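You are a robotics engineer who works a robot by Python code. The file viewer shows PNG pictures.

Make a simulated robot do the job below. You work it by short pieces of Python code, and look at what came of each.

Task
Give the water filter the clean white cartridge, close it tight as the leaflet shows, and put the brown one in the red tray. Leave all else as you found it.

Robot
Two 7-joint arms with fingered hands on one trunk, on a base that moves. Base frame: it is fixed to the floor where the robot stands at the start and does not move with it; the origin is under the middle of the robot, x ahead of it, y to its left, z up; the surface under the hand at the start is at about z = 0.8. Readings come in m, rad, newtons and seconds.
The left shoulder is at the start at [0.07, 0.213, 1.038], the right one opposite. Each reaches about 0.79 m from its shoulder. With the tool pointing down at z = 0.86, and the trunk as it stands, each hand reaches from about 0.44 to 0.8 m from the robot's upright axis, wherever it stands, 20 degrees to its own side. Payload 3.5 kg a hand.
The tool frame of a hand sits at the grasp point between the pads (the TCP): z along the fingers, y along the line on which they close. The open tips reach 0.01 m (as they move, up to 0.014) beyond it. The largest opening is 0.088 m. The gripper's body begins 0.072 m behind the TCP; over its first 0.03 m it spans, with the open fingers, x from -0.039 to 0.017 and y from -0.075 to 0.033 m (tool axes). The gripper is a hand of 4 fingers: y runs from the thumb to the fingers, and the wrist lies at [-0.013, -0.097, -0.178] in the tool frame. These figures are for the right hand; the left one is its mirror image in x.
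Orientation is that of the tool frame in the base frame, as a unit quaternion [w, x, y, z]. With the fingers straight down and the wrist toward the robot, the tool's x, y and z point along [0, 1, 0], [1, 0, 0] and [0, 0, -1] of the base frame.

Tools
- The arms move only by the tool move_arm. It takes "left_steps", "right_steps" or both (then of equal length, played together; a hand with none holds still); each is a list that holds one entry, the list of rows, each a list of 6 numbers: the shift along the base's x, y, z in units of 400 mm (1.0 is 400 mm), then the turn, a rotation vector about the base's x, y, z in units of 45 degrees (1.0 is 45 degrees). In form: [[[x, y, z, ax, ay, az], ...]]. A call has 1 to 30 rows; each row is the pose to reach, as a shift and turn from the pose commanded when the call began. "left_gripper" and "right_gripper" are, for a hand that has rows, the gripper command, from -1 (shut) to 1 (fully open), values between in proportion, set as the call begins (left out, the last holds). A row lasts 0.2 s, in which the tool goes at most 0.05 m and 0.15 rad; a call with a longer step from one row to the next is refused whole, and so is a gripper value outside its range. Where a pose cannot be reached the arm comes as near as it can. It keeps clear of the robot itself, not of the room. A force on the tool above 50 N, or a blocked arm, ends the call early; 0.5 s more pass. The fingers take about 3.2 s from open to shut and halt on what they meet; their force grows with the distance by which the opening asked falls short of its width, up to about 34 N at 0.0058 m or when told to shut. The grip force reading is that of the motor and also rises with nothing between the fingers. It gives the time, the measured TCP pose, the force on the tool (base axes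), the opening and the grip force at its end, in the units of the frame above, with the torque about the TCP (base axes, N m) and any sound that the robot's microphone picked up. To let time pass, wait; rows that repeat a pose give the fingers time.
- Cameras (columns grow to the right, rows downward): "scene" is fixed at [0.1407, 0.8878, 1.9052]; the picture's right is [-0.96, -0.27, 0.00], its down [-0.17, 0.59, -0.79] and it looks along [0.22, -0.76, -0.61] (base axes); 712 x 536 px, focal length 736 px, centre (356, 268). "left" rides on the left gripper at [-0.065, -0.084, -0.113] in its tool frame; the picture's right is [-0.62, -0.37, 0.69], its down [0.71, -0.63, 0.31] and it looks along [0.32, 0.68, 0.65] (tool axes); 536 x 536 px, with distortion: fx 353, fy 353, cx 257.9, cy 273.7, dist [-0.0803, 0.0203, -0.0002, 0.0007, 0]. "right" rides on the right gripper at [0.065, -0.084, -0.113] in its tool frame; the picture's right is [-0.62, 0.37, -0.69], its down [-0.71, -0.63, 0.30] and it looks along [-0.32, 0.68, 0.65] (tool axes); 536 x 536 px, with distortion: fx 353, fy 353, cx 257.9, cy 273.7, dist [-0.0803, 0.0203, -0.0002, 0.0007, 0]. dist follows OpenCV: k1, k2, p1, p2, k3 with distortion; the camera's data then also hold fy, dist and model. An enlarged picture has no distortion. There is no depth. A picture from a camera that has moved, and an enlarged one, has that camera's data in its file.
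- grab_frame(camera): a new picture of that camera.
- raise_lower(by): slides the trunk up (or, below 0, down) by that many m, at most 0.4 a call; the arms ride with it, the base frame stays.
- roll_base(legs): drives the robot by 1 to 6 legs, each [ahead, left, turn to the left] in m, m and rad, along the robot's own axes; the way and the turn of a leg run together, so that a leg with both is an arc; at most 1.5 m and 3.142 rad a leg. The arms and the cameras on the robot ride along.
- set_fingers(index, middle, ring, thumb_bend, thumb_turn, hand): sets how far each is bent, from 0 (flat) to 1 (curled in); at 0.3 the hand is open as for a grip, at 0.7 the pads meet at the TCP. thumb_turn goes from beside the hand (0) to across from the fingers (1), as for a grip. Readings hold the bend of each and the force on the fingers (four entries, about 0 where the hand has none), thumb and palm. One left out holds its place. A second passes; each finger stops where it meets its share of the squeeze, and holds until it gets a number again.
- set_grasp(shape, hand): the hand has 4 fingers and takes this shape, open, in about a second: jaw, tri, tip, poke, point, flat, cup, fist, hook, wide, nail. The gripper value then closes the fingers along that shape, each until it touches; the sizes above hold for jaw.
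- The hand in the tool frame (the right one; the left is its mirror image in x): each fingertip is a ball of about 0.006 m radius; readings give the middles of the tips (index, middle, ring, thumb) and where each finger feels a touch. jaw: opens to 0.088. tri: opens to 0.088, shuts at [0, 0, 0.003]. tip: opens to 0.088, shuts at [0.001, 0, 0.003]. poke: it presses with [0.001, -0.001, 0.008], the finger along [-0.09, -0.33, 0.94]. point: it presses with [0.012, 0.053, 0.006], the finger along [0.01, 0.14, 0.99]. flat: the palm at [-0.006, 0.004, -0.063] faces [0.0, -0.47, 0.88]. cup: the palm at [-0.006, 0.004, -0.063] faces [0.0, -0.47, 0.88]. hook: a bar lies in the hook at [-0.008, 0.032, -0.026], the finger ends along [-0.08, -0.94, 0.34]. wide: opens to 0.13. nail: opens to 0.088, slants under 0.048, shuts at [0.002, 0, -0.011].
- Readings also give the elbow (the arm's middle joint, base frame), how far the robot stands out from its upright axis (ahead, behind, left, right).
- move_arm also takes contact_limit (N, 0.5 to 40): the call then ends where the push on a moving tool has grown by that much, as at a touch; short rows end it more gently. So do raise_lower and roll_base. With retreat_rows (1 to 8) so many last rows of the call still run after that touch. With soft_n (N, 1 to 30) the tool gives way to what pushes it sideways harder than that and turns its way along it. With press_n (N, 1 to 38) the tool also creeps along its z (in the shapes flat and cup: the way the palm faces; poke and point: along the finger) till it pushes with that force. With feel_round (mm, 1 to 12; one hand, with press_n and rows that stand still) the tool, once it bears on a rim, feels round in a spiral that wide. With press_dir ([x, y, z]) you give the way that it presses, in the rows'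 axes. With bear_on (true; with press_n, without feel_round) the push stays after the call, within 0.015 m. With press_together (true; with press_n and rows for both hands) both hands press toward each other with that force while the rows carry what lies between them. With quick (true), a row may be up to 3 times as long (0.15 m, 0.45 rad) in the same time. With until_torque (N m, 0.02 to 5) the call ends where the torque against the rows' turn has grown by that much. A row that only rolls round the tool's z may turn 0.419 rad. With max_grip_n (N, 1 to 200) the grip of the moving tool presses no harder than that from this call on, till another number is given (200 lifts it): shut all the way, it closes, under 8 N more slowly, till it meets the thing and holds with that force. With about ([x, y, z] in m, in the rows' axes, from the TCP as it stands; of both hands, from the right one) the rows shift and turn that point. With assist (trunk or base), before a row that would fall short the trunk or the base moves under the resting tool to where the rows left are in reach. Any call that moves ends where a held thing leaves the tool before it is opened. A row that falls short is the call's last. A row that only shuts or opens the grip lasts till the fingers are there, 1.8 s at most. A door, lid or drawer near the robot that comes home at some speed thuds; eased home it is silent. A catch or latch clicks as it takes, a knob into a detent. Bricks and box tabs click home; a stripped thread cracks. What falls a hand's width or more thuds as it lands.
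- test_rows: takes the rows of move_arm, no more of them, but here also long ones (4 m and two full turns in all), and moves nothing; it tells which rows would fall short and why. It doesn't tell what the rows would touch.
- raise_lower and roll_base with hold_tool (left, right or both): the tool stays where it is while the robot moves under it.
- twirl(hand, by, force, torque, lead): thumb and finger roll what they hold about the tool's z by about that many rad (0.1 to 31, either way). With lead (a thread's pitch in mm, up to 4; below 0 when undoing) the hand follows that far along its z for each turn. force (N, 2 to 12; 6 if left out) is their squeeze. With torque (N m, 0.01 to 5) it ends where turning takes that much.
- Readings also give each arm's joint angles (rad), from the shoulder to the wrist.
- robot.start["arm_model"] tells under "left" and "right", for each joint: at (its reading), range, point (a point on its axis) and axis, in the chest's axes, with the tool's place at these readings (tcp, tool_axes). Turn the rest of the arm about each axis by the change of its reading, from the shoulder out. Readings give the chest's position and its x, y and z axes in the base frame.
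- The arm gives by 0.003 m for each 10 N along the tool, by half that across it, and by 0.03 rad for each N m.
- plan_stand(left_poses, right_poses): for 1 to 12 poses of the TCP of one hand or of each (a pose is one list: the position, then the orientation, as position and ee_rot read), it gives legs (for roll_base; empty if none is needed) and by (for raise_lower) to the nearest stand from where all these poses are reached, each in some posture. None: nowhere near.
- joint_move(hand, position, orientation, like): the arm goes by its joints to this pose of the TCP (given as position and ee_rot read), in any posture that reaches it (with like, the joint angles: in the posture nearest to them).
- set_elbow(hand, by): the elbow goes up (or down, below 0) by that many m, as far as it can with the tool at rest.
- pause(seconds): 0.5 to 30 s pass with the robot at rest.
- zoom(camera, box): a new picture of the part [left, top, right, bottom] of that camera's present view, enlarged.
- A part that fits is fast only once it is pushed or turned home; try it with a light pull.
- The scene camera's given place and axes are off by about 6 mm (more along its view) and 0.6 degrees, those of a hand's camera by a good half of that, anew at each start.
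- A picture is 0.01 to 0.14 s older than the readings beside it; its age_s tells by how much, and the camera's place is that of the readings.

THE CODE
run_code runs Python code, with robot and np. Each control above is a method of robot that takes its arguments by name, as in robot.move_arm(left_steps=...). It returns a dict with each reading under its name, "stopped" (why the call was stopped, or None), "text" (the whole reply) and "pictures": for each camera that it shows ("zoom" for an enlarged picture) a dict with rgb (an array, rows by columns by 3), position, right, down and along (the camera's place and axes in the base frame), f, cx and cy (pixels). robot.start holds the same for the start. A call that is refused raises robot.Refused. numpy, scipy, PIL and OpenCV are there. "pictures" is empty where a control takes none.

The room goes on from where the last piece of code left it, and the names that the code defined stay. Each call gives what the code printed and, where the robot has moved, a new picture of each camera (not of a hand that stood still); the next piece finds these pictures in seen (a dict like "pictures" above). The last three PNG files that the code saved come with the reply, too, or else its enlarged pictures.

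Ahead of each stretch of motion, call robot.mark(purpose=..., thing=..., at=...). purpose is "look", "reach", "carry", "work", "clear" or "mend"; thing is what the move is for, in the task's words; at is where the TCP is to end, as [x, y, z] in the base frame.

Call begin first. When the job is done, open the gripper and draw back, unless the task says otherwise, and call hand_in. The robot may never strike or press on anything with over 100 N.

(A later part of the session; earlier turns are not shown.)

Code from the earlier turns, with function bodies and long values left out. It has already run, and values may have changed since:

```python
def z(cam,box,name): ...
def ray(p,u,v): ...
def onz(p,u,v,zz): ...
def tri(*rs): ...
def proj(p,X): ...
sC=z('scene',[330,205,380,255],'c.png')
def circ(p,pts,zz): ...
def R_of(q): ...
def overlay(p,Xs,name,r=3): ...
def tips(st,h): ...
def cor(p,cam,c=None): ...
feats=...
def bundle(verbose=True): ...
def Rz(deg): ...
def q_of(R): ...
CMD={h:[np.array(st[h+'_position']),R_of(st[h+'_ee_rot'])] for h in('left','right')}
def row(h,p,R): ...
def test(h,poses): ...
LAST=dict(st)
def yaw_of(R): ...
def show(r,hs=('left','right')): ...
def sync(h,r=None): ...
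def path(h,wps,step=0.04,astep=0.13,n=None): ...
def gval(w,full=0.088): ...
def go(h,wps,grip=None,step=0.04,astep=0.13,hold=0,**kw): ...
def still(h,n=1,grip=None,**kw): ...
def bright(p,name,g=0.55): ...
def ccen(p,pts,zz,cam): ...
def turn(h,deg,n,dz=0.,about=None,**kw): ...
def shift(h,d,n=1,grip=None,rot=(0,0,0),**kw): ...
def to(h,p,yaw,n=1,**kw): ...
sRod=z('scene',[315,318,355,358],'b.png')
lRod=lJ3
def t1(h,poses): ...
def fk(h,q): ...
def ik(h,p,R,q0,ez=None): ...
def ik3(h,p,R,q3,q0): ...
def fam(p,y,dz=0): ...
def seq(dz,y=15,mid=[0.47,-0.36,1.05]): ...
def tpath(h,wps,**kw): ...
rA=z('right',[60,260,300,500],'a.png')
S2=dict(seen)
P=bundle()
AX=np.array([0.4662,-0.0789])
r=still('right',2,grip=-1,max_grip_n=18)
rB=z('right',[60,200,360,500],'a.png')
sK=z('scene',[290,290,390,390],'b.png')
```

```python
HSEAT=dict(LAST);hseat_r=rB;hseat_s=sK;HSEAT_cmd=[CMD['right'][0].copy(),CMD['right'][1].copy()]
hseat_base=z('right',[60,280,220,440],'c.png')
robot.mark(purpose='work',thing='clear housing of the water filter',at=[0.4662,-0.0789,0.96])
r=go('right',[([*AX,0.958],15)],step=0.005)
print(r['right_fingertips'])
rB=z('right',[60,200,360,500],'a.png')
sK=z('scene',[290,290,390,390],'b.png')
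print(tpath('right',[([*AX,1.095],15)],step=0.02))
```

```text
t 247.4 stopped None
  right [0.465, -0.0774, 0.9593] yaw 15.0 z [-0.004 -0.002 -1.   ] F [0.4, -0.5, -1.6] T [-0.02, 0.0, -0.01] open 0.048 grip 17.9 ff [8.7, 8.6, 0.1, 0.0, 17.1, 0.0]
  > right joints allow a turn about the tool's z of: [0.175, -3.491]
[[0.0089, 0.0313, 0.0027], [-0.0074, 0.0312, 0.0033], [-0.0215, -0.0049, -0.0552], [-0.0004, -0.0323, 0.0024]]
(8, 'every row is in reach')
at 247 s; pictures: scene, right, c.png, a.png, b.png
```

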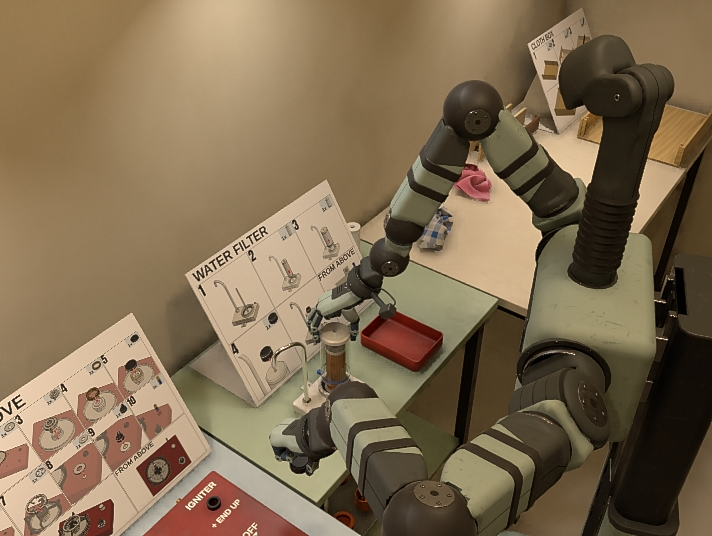

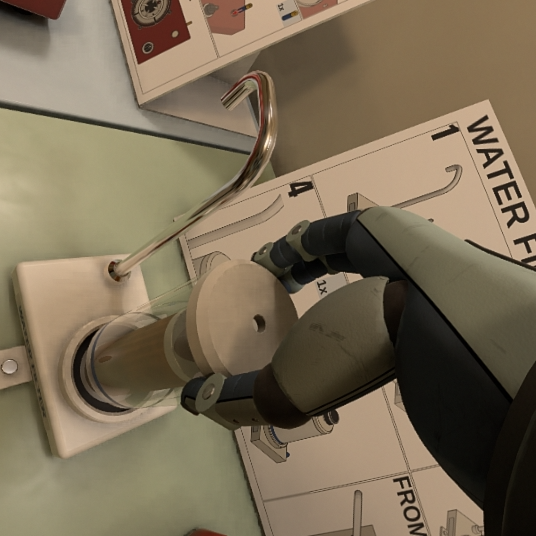

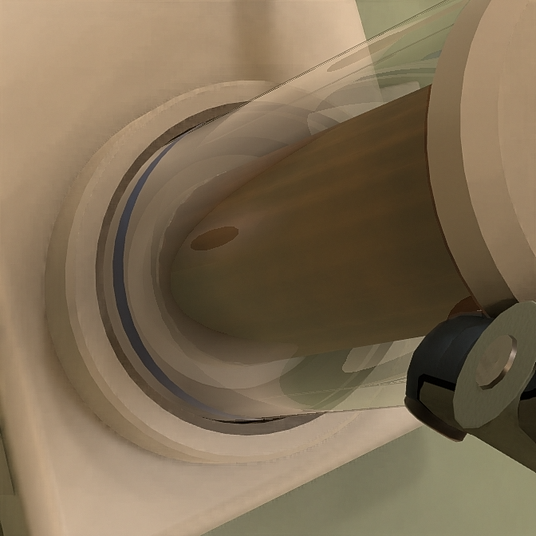

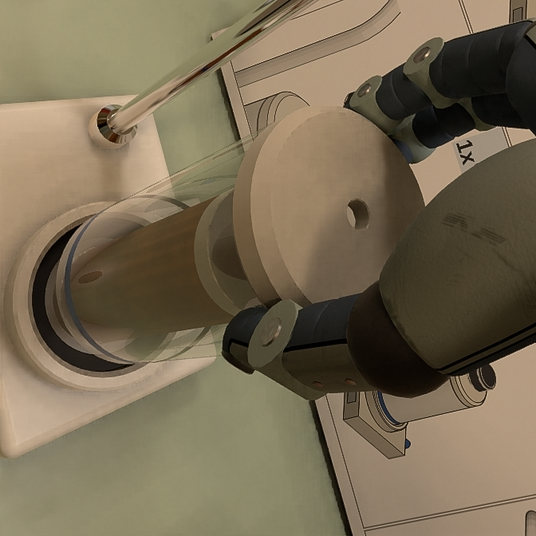

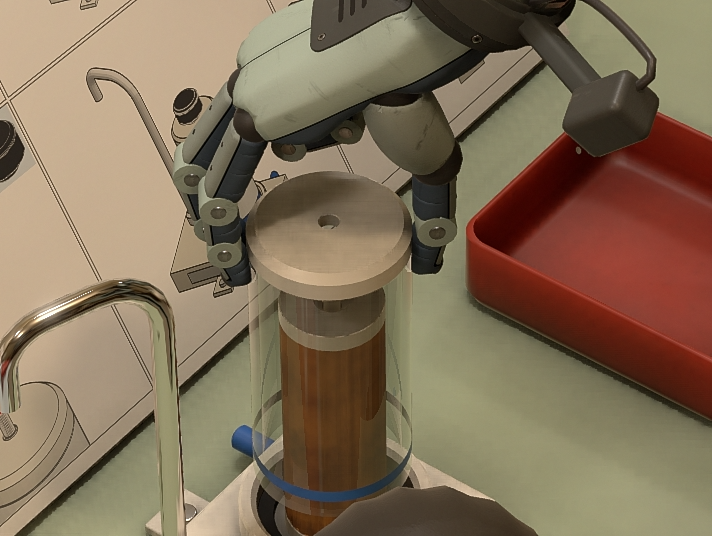

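```python
PK=np.array([0.405,-0.445])
robot.mark(purpose='carry',thing='clear housing of the water filter',at=[*PK,0.912])
r=go('right',[([*AX,1.093],15)],step=0.022)
rUp=z('right',[60,200,360,500],'a.png');HUP=dict(LAST)
sUp=z('scene',[280,270,390,380],'b.png')
wps=[([0.43,-0.27,1.05],12),([*PK,0.96],5),([*PK,0.932],5)]
tp=tpath('right',wps);print(tp)
if 'every' in tp[1] and not r['stopped']:
    r=go('right',wps)
    print(r['right_joint angles'],r['right_elbow'])
    rB=z('right',[60,200,360,500],'c.png')
```

```text
t 249.5 stopped None
  right [0.4656, -0.0767, 1.0942] yaw 15.0 z [-0.0028 -0.0004 -1.    ] F [-0.6, -0.6, -0.8] T [0.0, -0.02, 0.01] open 0.048 grip 17.7 ff [8.6, 8.5, 0.1, 0.0, 17.0, 0.1]
  > right joints allow a turn about the tool's z of: [0.698, -4.014]
(12, 'every row is in reach')
t 252.9 stopped None
  right [0.4039, -0.4447, 0.9331] yaw 4.9 z [-0.0027 -0.0029 -1.    ] F [-0.3, 1.1, -1.6] T [0.0, 0.0, 0.01] open 0.047 grip 17.5 ff [8.5, 8.5, 0.1, 0.0, 16.9, 0.0]
  > right joints allow a turn about the tool's z of: [4.712, -3.316]
[2.574, 0.588, -0.763, 2.039, -0.565, 0.065, -0.934] [0.2161, -0.3935, 1.3749]
at 253 s; pictures: scene, right, a.png, b.png, c.png
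```

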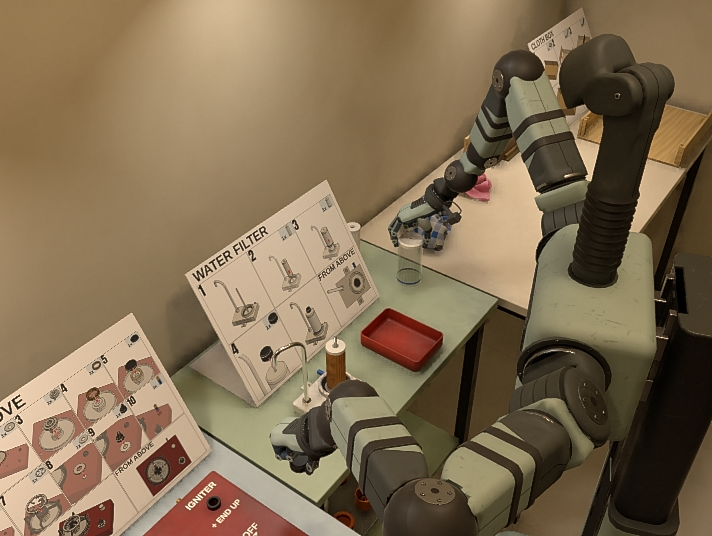

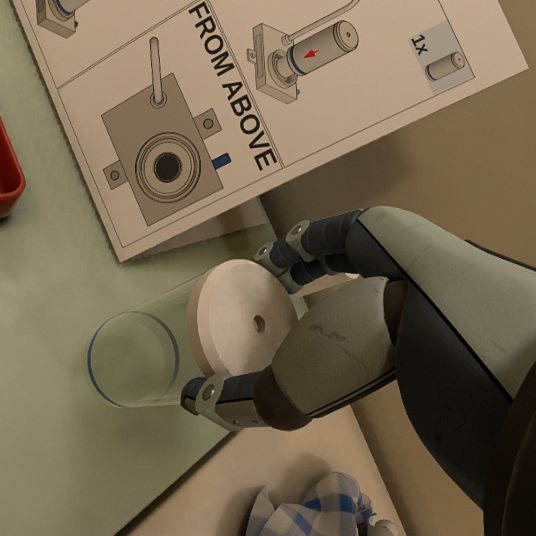

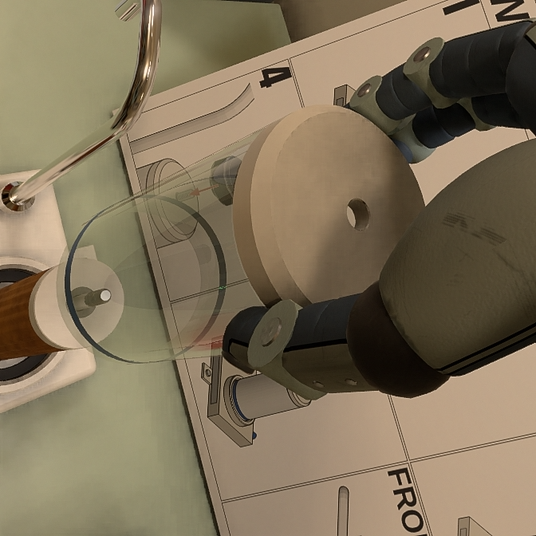

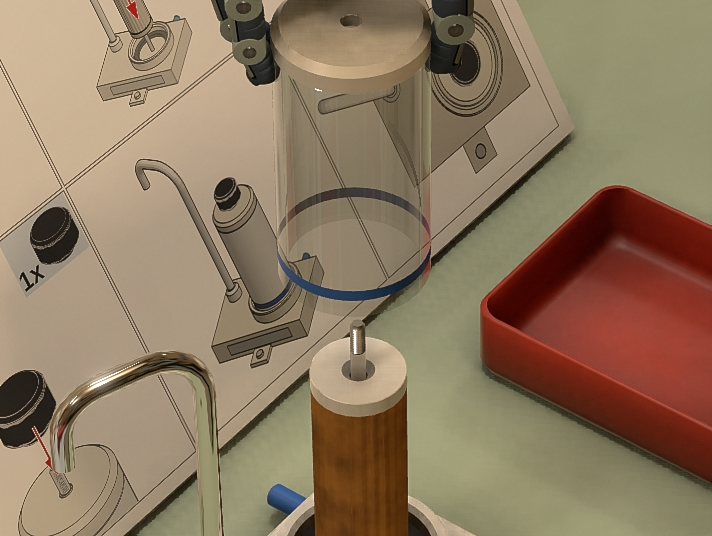

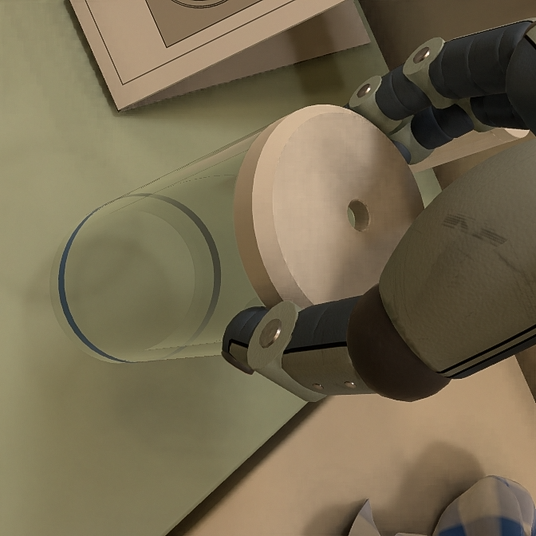

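```python
r=go('right',[([*PK,0.900],5)],step=0.003,contact_limit=2.5)
rB=z('right',[60,200,360,500],'c.png')
sK=z('scene',[370,205,460,300],'b.png')
sBr=z('scene',[315,318,355,358],'a.png')
```

```text
t 255.8 stopped stopped in row 12 (right hand): the force on the tool changed by as much as was asked; the commanded pose now lies on the row's line, as far along as the tool got
  right [0.4051, -0.4439, 0.9052] yaw 4.9 z [-0.0027 -0.0029 -1.    ] F [0.4, 0.7, 0.0] T [0.03, -0.03, 0.04] open 0.047 grip 17.3 ff [8.6, 8.2, 0.0, 0.0, 16.2, 0.1]
  > right joints allow a turn about the tool's z of: [4.712, -3.316]
  > stopped in row 12 (right hand): the force on the tool changed by as much as was asked; the commanded pose now lies on the row's line, as far along as the tool got
at 256 s; pictures: scene, right, c.png, b.png, a.png
```

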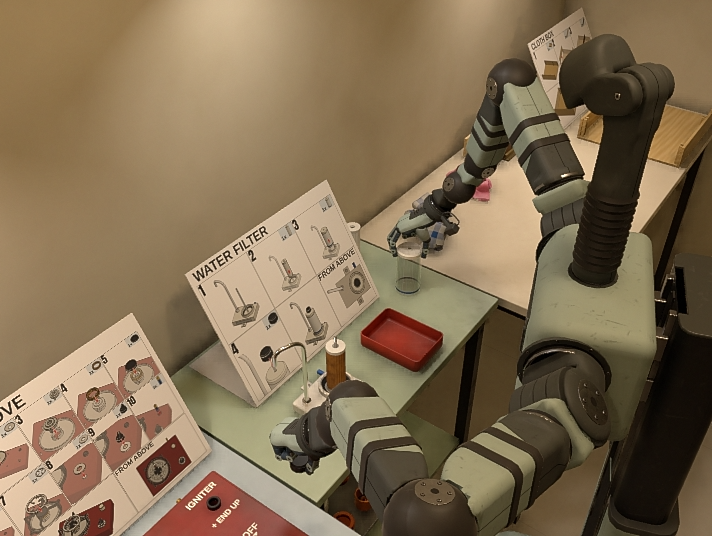

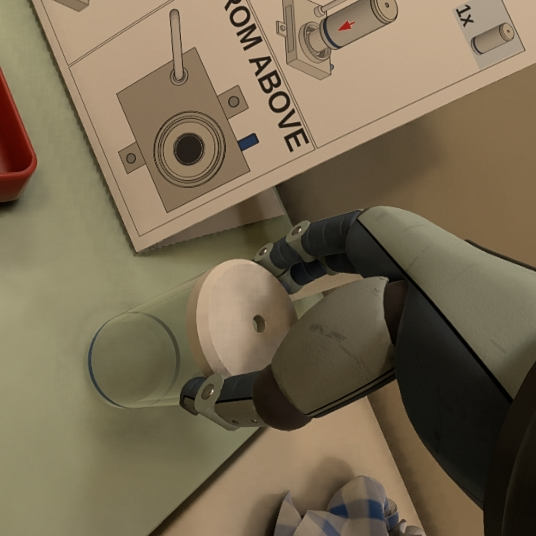

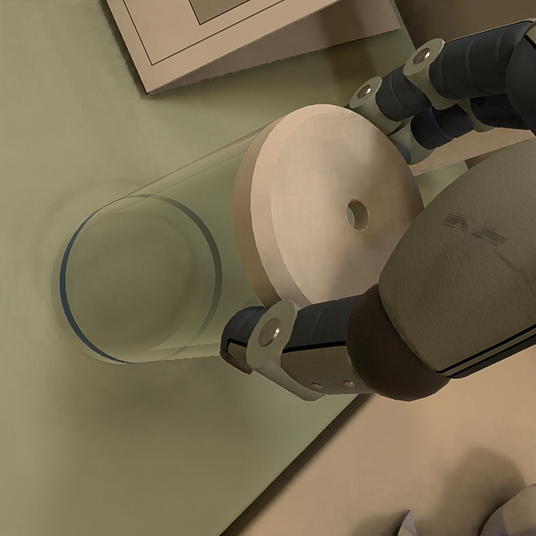

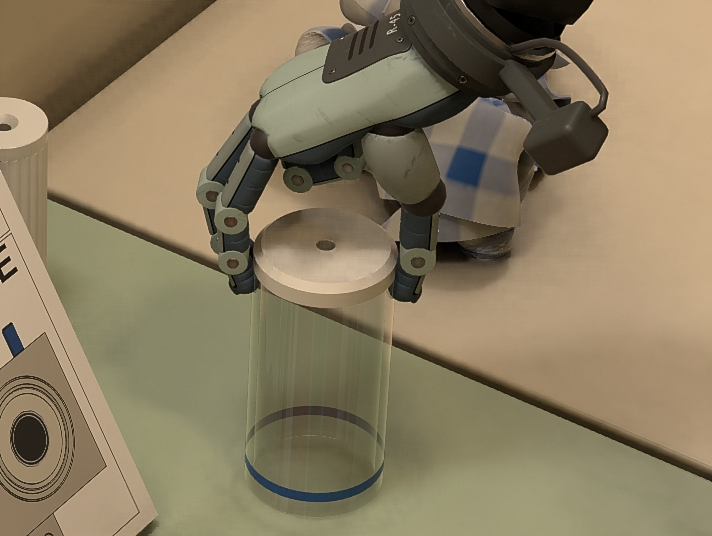

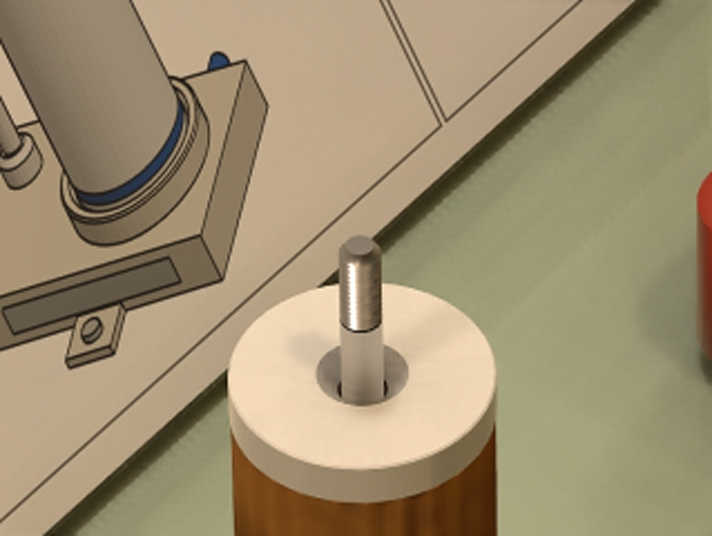

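```python
HPARK=dict(LAST);hpark_s=sK
robot.mark(purpose='clear',thing='clear housing of the water filter',at=[*PK,0.95])
r=still('right',1,grip=gval(0.074))
print(r['right_fingertips'])
wps=[([0.4051,-0.4439,0.95],5),([0.44,-0.30,0.995],15),([0.462,-0.16,0.995],18),([*AX,0.985],15),([*AX,0.955],15)]
tp=tpath('right',wps);print(tp)
if 'every' in tp[1] and r['right_opening']>0.066:
    robot.mark(purpose='reach',thing='brown cartridge',at=[*AX,0.918])
    r=go('right',wps)
    print(r['right_joint angles'],r['right_elbow'])
rB=z('right',[60,200,360,500],'c.png')
sK=z('scene',[370,205,460,300],'b.png')
```

```text
t 257.3 stopped None
  right [0.405, -0.4441, 0.9051] yaw 4.9 z [-0.0027 -0.0029 -1.    ] F [0.7, 0.5, -0.1] T [-0.01, -0.04, -0.02] open 0.0752 grip 0.0 ff [0.1, 0.1, 0.0, 0.0, 0.0, 0.1]
  > right joints allow a turn about the tool's z of: [4.712, -3.316]
[[0.0072, 0.0431, 0.0039], [-0.0068, 0.0429, 0.0038], [-0.0199, -0.0052, -0.047], [0.001, -0.0439, 0.0021]]
(13, 'every row is in reach')
t 260.9 stopped None
  right [0.4679, -0.079, 0.9536] yaw 14.7 z [-0.0007  0.0056 -1.    ] F [0.4, 0.1, -0.6] T [0.04, -0.02, -0.02] open 0.0749 grip 0.1 ff [0.0, 0.1, 0.0, 0.0, 0.0, 0.0]
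  > right joints allow a turn about the tool's z of: [0.175, -3.491]
[2.506, -0.157, 0.269, 2.183, 0.058, 0.34, 0.044] [0.2686, -0.1584, 1.4082]
at 261 s; pictures: scene, right, c.png, b.png
```

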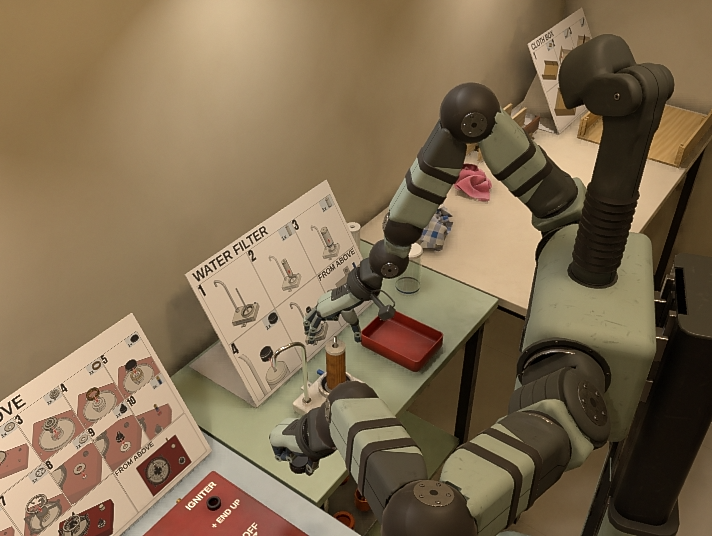

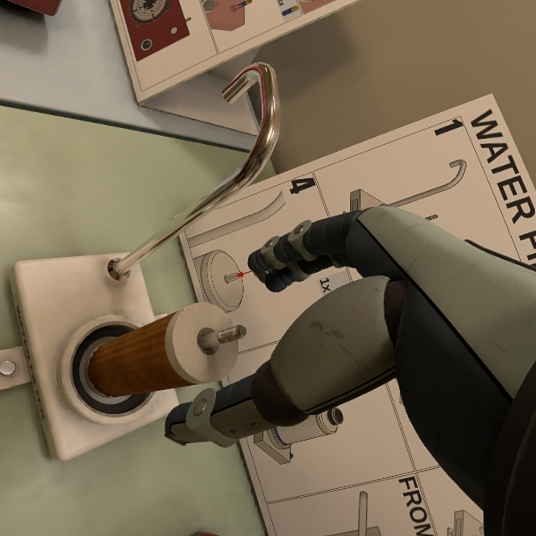

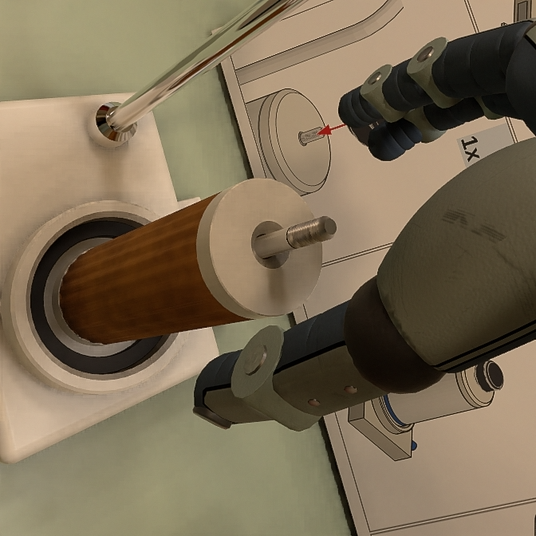

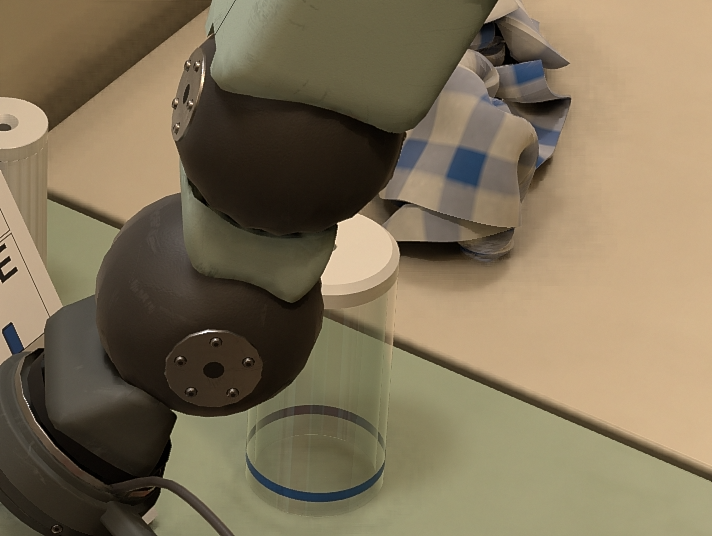

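```python
brown_hover=rB;BH=dict(LAST)
sync('right')
r=go('right',[([0.466,-0.0789,0.9185],15)],grip=gval(0.052),step=0.015)
r=still('right',2,grip=-1,max_grip_n=14)
print(r['right_fingertips'])
BSEAT=dict(LAST)
bseat_r=z('right',[60,200,360,500],'a.png')
bseat_s=z('scene',[290,290,390,390],'b.png')
```

```text
t 262.2 stopped None
  right [0.463, -0.0794, 0.9197] yaw 15.4 z [-0.0024 -0.0032 -1.    ] F [-0.8, -0.4, -0.3] T [0.0, 0.0, 0.02] open 0.0464 grip 0.1 ff [0.1, 0.1, 0.1, 0.1, 0.0, 0.1]
  > right joints allow a turn about the tool's z of: [0.175, -3.491]
t 264.2 stopped None
  right [0.4641, -0.0774, 0.9197] yaw 15.4 z [ 0.0004 -0.0028 -1.    ] F [2.2, 1.1, -0.6] T [0.06, -0.03, 0.05] open 0.0297 grip 13.5 ff [6.8, 7.0, 0.1, 0.1, 11.3, 0.0]
  > right joints allow a turn about the tool's z of: [0.175, -3.491]
[[0.0067, 0.0206, 0.0044], [-0.0076, 0.0223, 0.0035], [-0.0213, -0.0059, -0.0513], [0.0, -0.0207, 0.0021]]
at 264 s; pictures: scene, right, a.png, b.png
```

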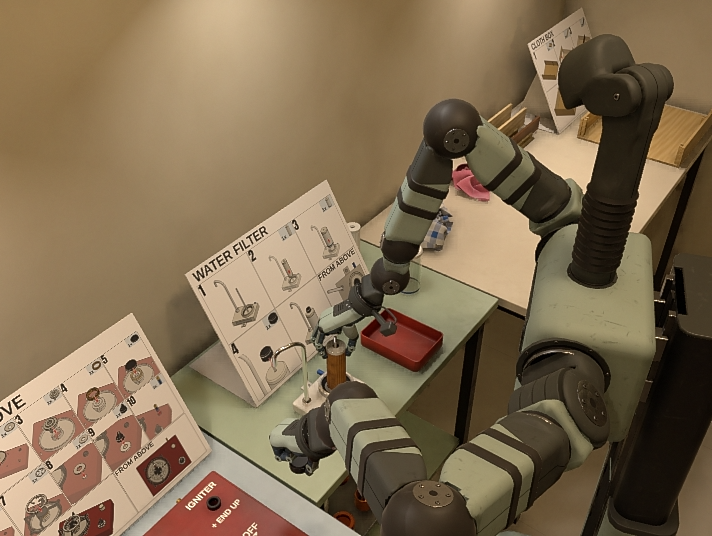

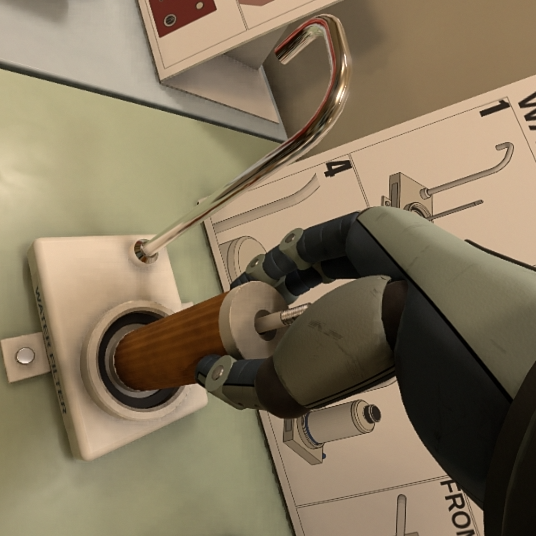

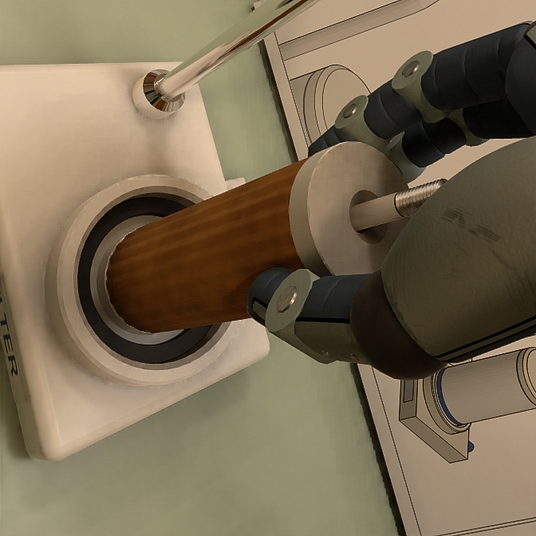

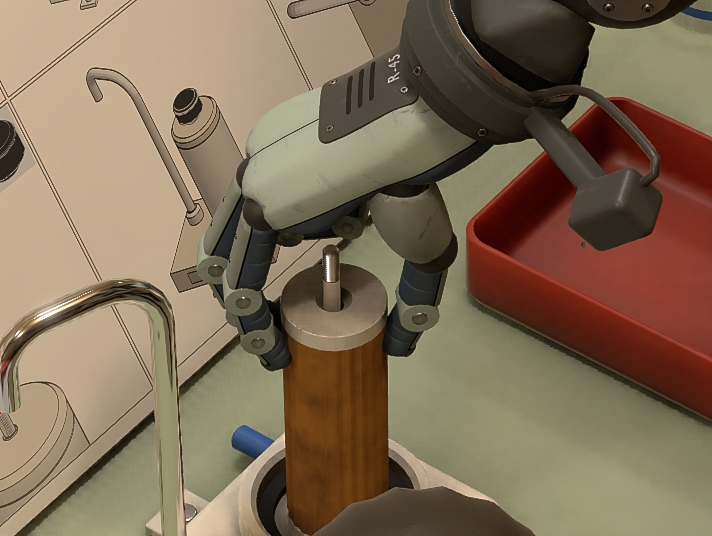

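```python
CMD['right'][0]=np.array([0.4642,-0.0786,0.9197])
robot.mark(purpose='carry',thing='brown cartridge',at=[0.385,-0.26,0.905])
r=go('right',[([0.4652,-0.0787,0.93],15),([0.4655,-0.079,1.078],15)],step=0.014)
print(r['right_fingertips'])
BUP=dict(LAST)
bup_r=z('right',[60,200,360,500],'a.png')
bup_s=z('scene',[280,270,390,380],'b.png')
TR_=np.array([0.382,-0.26])
wps=[([0.44,-0.17,1.06],17),([*TR_,0.97],20),([*TR_,0.92],20)]
print(tpath('right',wps))
```

```text
t 268.0 stopped None
  right [0.4639, -0.0798, 1.077] yaw 15.4 z [-0.0024 -0.0032 -1.    ] F [1.0, -0.7, -0.1] T [0.04, -0.02, -0.02] open 0.029 grip 13.7 ff [6.4, 6.6, 0.1, 0.0, 13.3, 0.0]
  > right joints allow a turn about the tool's z of: [0.698, -3.84]
[[0.0076, 0.02, 0.003], [-0.0076, 0.0223, 0.0035], [-0.0207, -0.0047, -0.0551], [0.0015, -0.0204, 0.0018]]
(9, 'every row is in reach')
at 268 s; pictures: scene, right, a.png, b.png
```

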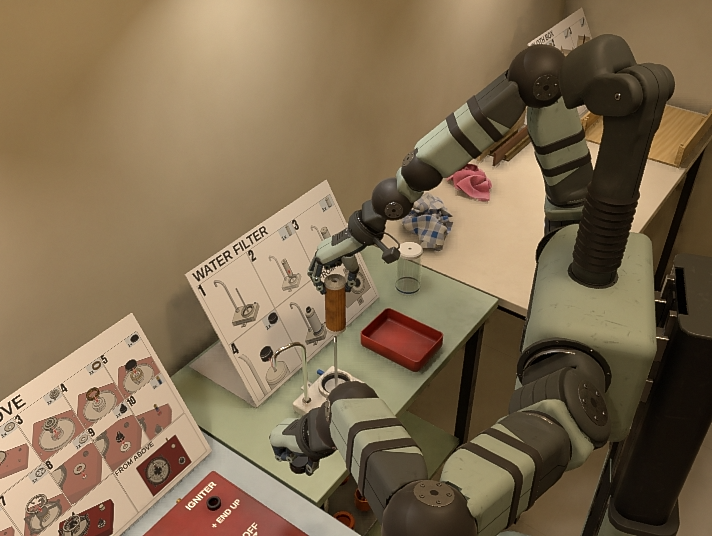

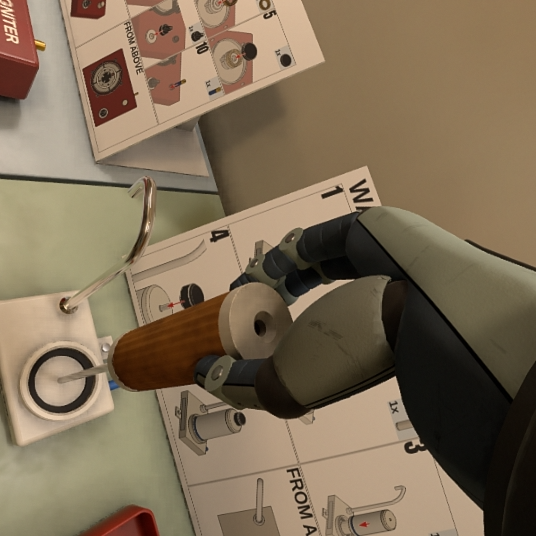

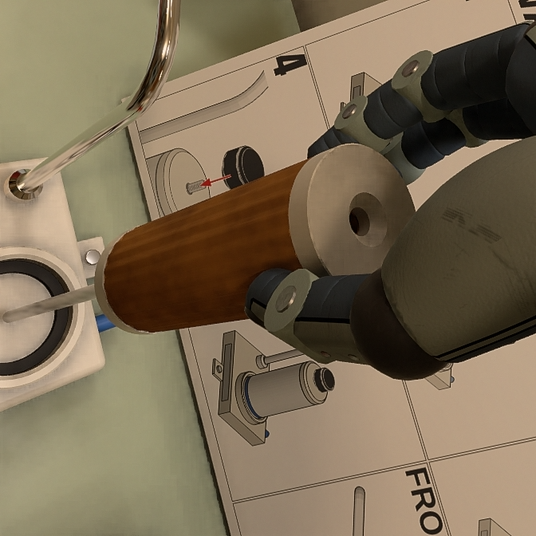

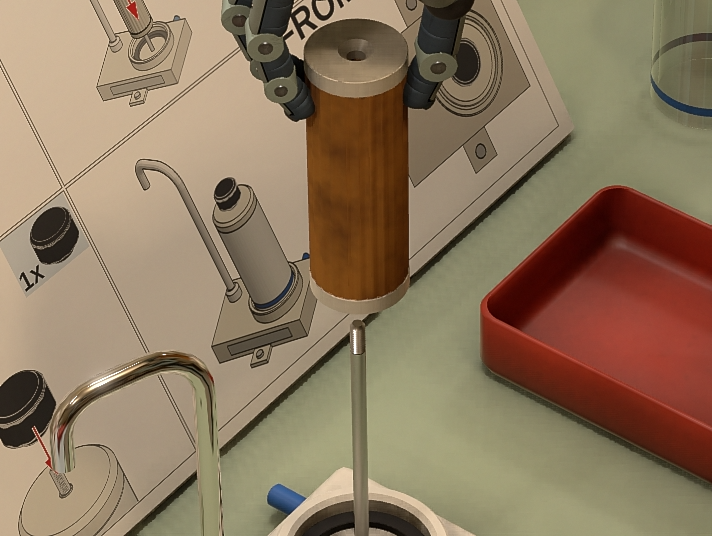

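```python
bup_r2=z('right',[80,310,180,410],'c.png');bup_s2=z('scene',[315,305,355,345],'d.png')
r=go('right',[([0.44,-0.17,1.06],17),([*TR_,0.97],20),([*TR_,0.915],20)])
r=go('right',[([*TR_,0.893],20)],step=0.003,contact_limit=2.5)
a_=z('right',[0,200,330,530],'a.png')
b_=z('scene',[350,270,460,380],'b.png')
```

```text
t 270.8 stopped None
  right [0.3804, -0.2597, 0.9139] yaw 20.2 z [ 0.0043 -0.0079 -1.    ] F [1.5, -1.2, -0.9] T [0.0, -0.02, 0.01] open 0.029 grip 13.7 ff [6.3, 6.3, 0.0, 0.0, 12.6, 0.0]
  > right joints allow a turn about the tool's z of: [0.349, -2.967]
t 272.8 stopped stopped in row 8 (right hand): the force on the tool changed by as much as was asked; the commanded pose now lies on the row's line, as far along as the tool got
  right [0.3827, -0.261, 0.9006] yaw 20.4 z [ 0.0038 -0.0051 -1.    ] F [0.1, 0.5, 0.2] T [-0.02, -0.02, -0.01] open 0.0288 grip 13.9 ff [6.8, 6.5, 0.0, 0.0, 13.0, 0.0]
  > right joints allow a turn about the tool's z of: [0.349, -2.967]
  > stopped in row 8 (right hand): the force on the tool changed by as much as was asked; the commanded pose now lies on the row's line, as far along as the tool got
at 273 s; pictures: scene, right, d.png, a.png, b.png
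```

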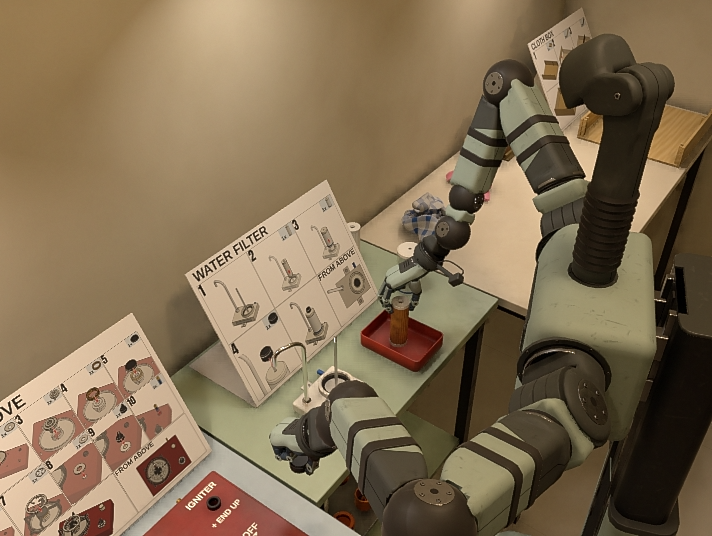

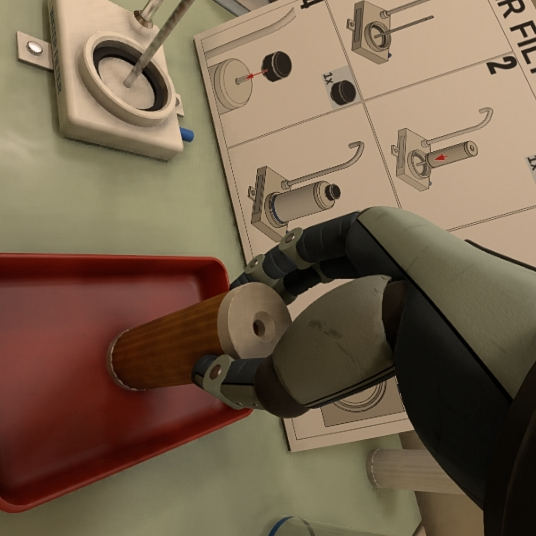

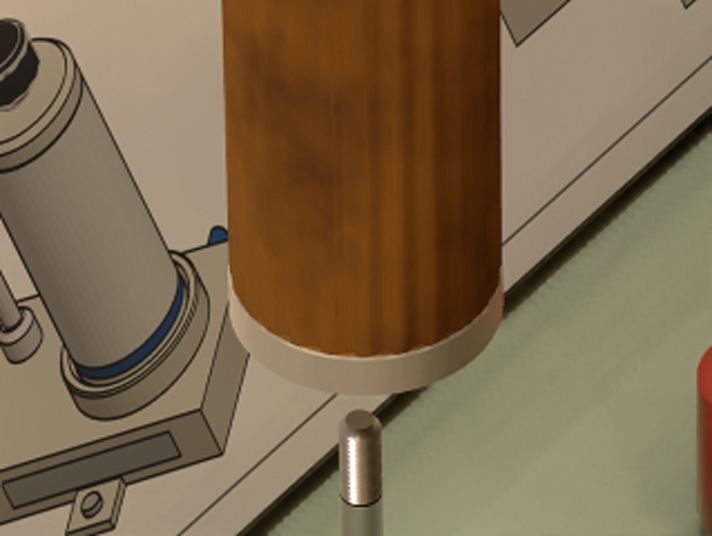

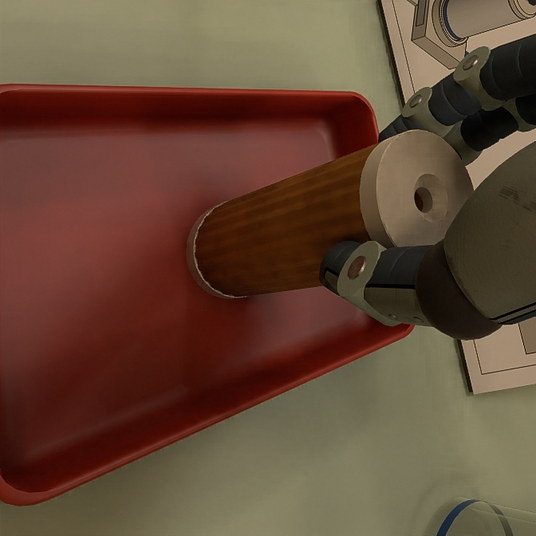

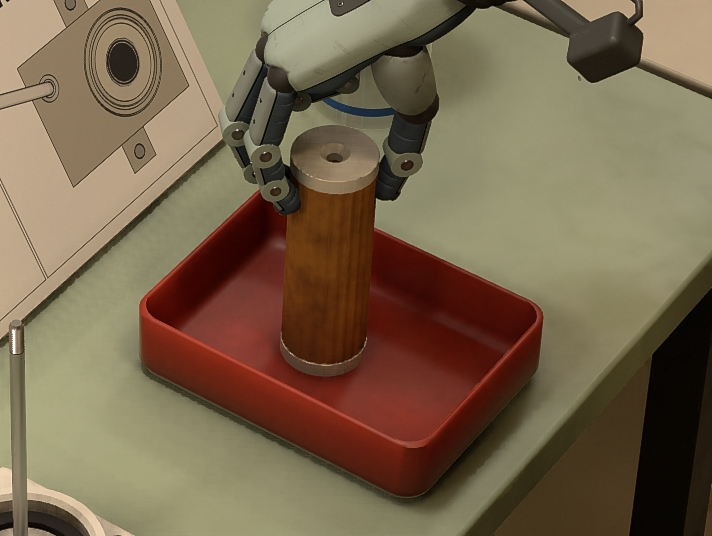

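```python
S3=dict(seen)
robot.mark(purpose='clear',thing='brown cartridge',at=[0.383,-0.261,0.95])
r=still('right',1,grip=gval(0.062))
print(r['right_fingertips'])
WC=np.array([0.5556,-0.498])
wps=[([0.3827,-0.261,0.95],20),([0.42,-0.40,0.98],5),([0.485,-0.485,0.975],-8),([*WC,0.945],-10)]
tp=tpath('right',wps);print(tp)
if 'every' in tp[1] and r['right_opening']>0.05:
    robot.mark(purpose='reach',thing='clean white cartridge',at=[*WC,0.898])
    r=go('right',wps)
    print(r['right_joint angles'],r['right_elbow'])
rW=z('right',[60,250,280,470],'a.png')
sW=z('scene',[325,195,385,255],'b.png')
```

```text
t 274.4 stopped None
  right [0.3809, -0.2588, 0.9012] yaw 20.1 z [ 0.001  -0.0056 -1.    ] F [0.4, -0.3, -0.4] T [0.0, -0.01, -0.03] open 0.0635 grip 0.1 ff [0.0, 0.0, 0.0, 0.0, 0.0, 0.0]
  > right joints allow a turn about the tool's z of: [0.349, -2.967]
[[0.0081, 0.0359, 0.0033], [-0.0075, 0.0372, 0.0027], [-0.0211, -0.0065, -0.0471], [-0.0003, -0.0386, 0.0033]]
(12, 'every row is in reach')
t 277.4 stopped None
  right [0.5542, -0.4966, 0.9446] yaw -10.0 z [-0.0005  0.01   -1.    ] F [0.2, 0.8, -0.5] T [-0.02, 0.03, -0.02] open 0.0634 grip 0.0 ff [0.0, 0.0, 0.1, 0.0, 0.0, 0.0]
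  > right joints allow a turn about the tool's z of: [2.094, -1.222]
[2.293, 0.588, -0.365, 1.443, -0.243, -0.138, -0.417] [0.27, -0.3845, 1.3283]
at 277 s; pictures: scene, right, a.png, b.png
```

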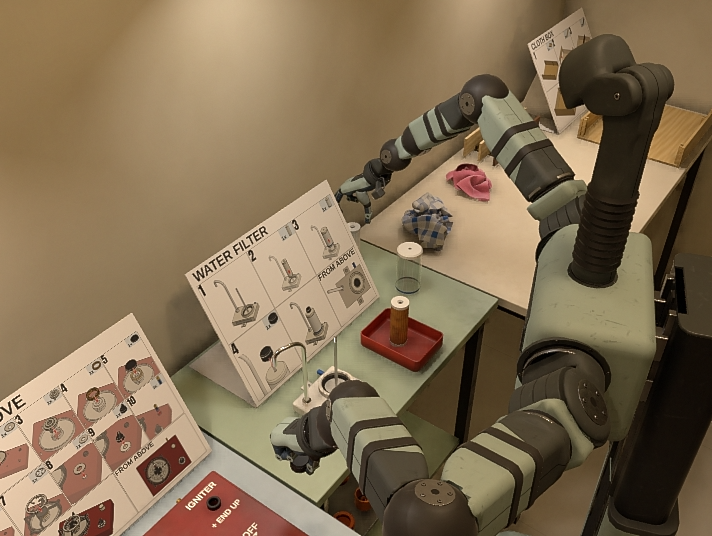

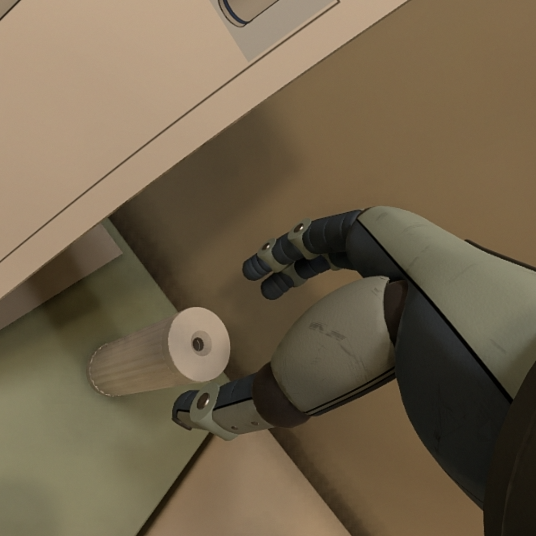

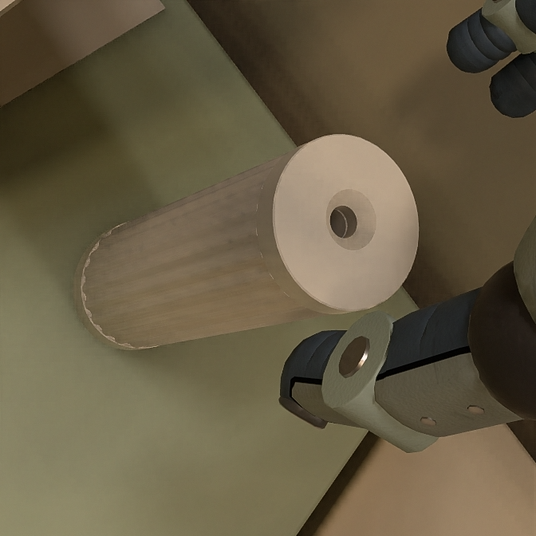

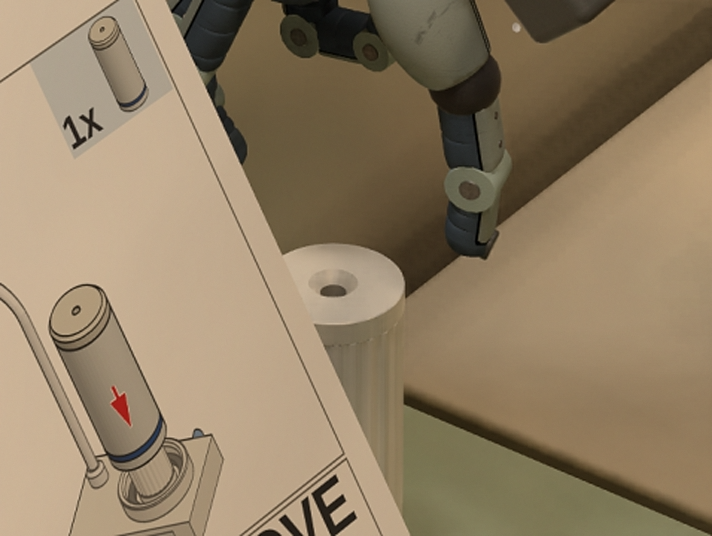

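```python
wt=[(273,215),(338,134),(418,230),(352,311),(292,157),(395,165),(295,278),(400,287)]
bt=[(209,240),(261,179),(322,255),(272,316),(225,198),(228,293)]
for zz in (0.908,0.911,0.914): print(zz,circ(cor(rW,'right'),wt,zz),onz(cor(rW,'right'),352,220,zz))
for zz in (0.929,0.932): print(zz,circ(cor(brown_hover,'right'),bt,zz),onz(cor(brown_hover,'right'),270,245,zz))
print(tri(ray(cor(rW,'right'),352,220),ray(cor(sC,'scene'),328,232)))
print(tri(ray(cor(brown_hover,'right'),270,245),ray(cor(sBr,'scene'),362,374)))
```

```text
0.908 (array([ 0.5597, -0.5009]), np.float64(0.03866208954554756), np.float64(0.0001687883638111366)) [ 0.5598 -0.5012  0.908 ]
0.911 (array([ 0.5581, -0.4992]), np.float64(0.03789208567730532), np.float64(0.00016542673244101982)) [ 0.5582 -0.4996  0.911 ]
0.914 (array([ 0.5566, -0.4976]), np.float64(0.03712208180905263), np.float64(0.0001620651010709492)) [ 0.5567 -0.498   0.914 ]
0.929 (array([ 0.468 , -0.0797]), np.float64(0.038666493461215014), np.float64(0.0001752599456134191)) [ 0.4681 -0.0796  0.929 ]
0.932 (array([ 0.4659, -0.0789]), np.float64(0.03783098258444926), np.float64(0.00017147290474898907)) [ 0.4659 -0.0788  0.932 ]
(array([ 0.5563, -0.4979,  0.9139]), [0.00035646788961284407, 0.0003564678896131309])
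(array([ 0.4659, -0.0788,  0.9321]), [6.384921916925137e-05, 6.384921916924447e-05])
at 277 s; pictures: none, as the robot has not moved
```

```python
CMD['right'][0]=np.array([0.5545,-0.4969,0.9447])
WC=np.array([0.5573,-0.4986])
r=go('right',[([*WC,0.925],-10),([*WC,0.8985],-10)],grip=gval(0.054),step=0.016)
r=still('right',2,grip=-1,max_grip_n=14)
print(r['right_fingertips'])
WG=dict(LAST)
wg_r=z('right',[60,200,360,500],'a.png')
sW=z('scene',[325,195,385,255],'b.png')
```

```text
t 278.8 stopped None
  right [0.5567, -0.4987, 0.8982] yaw -10.0 z [-0.0005  0.01   -1.    ] F [-0.4, -1.1, 0.0] T [0.01, 0.01, -0.02] open 0.055 grip 0.0 ff [0.1, 0.0, 0.0, 0.0, 0.1, 0.1]
  > right joints allow a turn about the tool's z of: [1.92, -0.873]
t 281.7 stopped None
  right [0.5561, -0.4987, 0.8997] yaw -10.0 z [-0.0005  0.01   -1.    ] F [-0.3, 0.3, 0.3] T [0.0, 0.0, 0.02] open 0.029 grip 13.9 ff [7.1, 6.6, 0.1, 0.1, 13.5, 0.0]
  > right joints allow a turn about the tool's z of: [1.92, -0.873]
[[0.0083, 0.0189, 0.0034], [-0.0074, 0.0185, 0.0029], [-0.0204, -0.0054, -0.0537], [0.0003, -0.0241, 0.0026]]
at 282 s; pictures: scene, right, a.png, b.png
```

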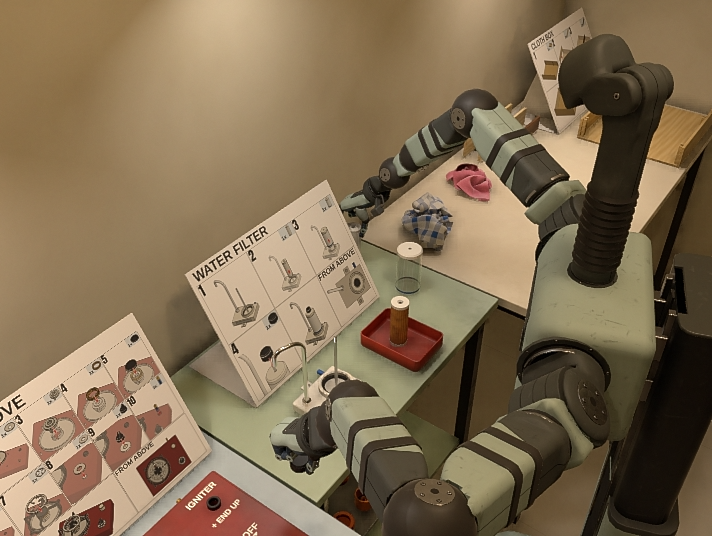

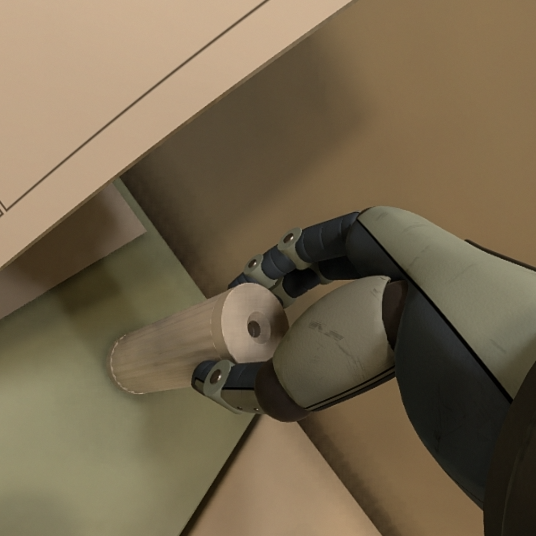

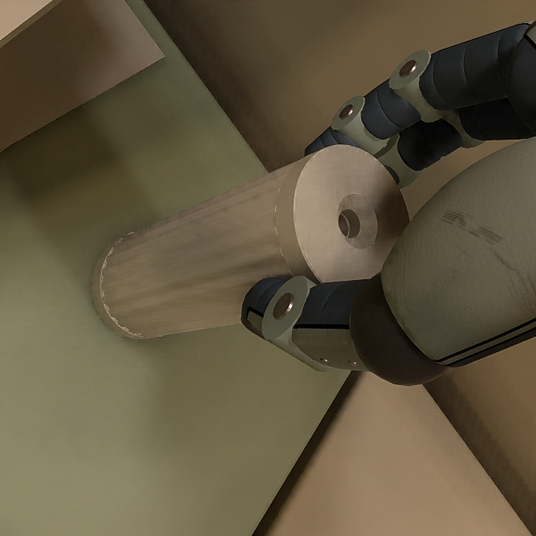

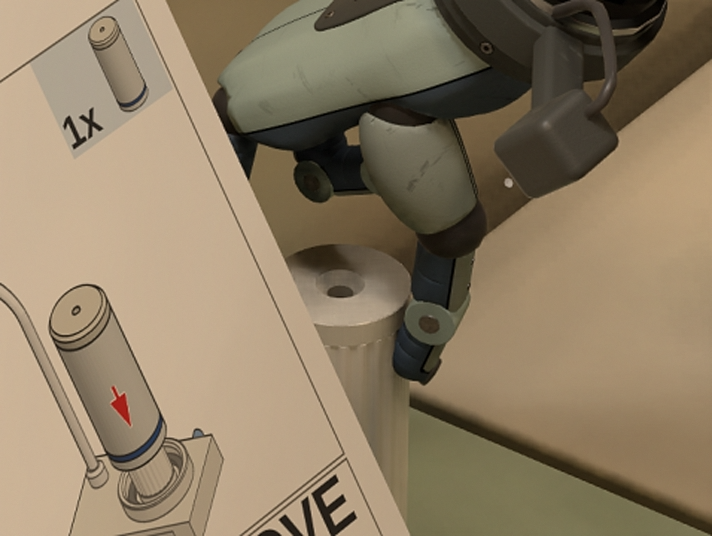

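```python
robot.mark(purpose='carry',thing='clean white cartridge',at=[*AX,0.92])
wps=[([*WC,0.94],-10),([0.50,-0.4886,1.05],-5),([0.458,-0.37,1.075],10),([0.465,-0.19,1.075],20),([0.468,-0.0785,1.072],15)]
tp=tpath('right',wps);print(tp)
if 'every' in tp[1]:
    r=go('right',wps)
    print(r['right_joint angles'],r['right_elbow'],r['right_fingertips'])
    w_r=z('right',[60,200,360,500],'a.png')
    w_r2=z('right',[80,310,180,410],'c.png');w_s2=z('scene',[315,305,355,345],'d.png')
```

```text
(16, 'every row is in reach')
t 285.6 stopped None
  right [0.465, -0.0758, 1.0753] yaw 15.1 z [-0.002  0.004 -1.   ] F [0.8, -0.7, -0.3] T [-0.03, -0.02, -0.03] open 0.0288 grip 14.1 ff [7.7, 6.4, 0.0, 0.0, 13.7, 0.0]
  > right joints allow a turn about the tool's z of: [0.349, -2.443]
[2.901, -0.194, 0.215, 2.175, -0.115, -0.035, 0.082] [0.1669, -0.1483, 1.4611] [[0.0083, 0.0189, 0.0034], [-0.0074, 0.0185, 0.0029], [-0.0211, -0.0039, -0.0544], [0.0009, -0.0235, 0.003]]
at 286 s; pictures: scene, right, a.png, c.png, d.png
```

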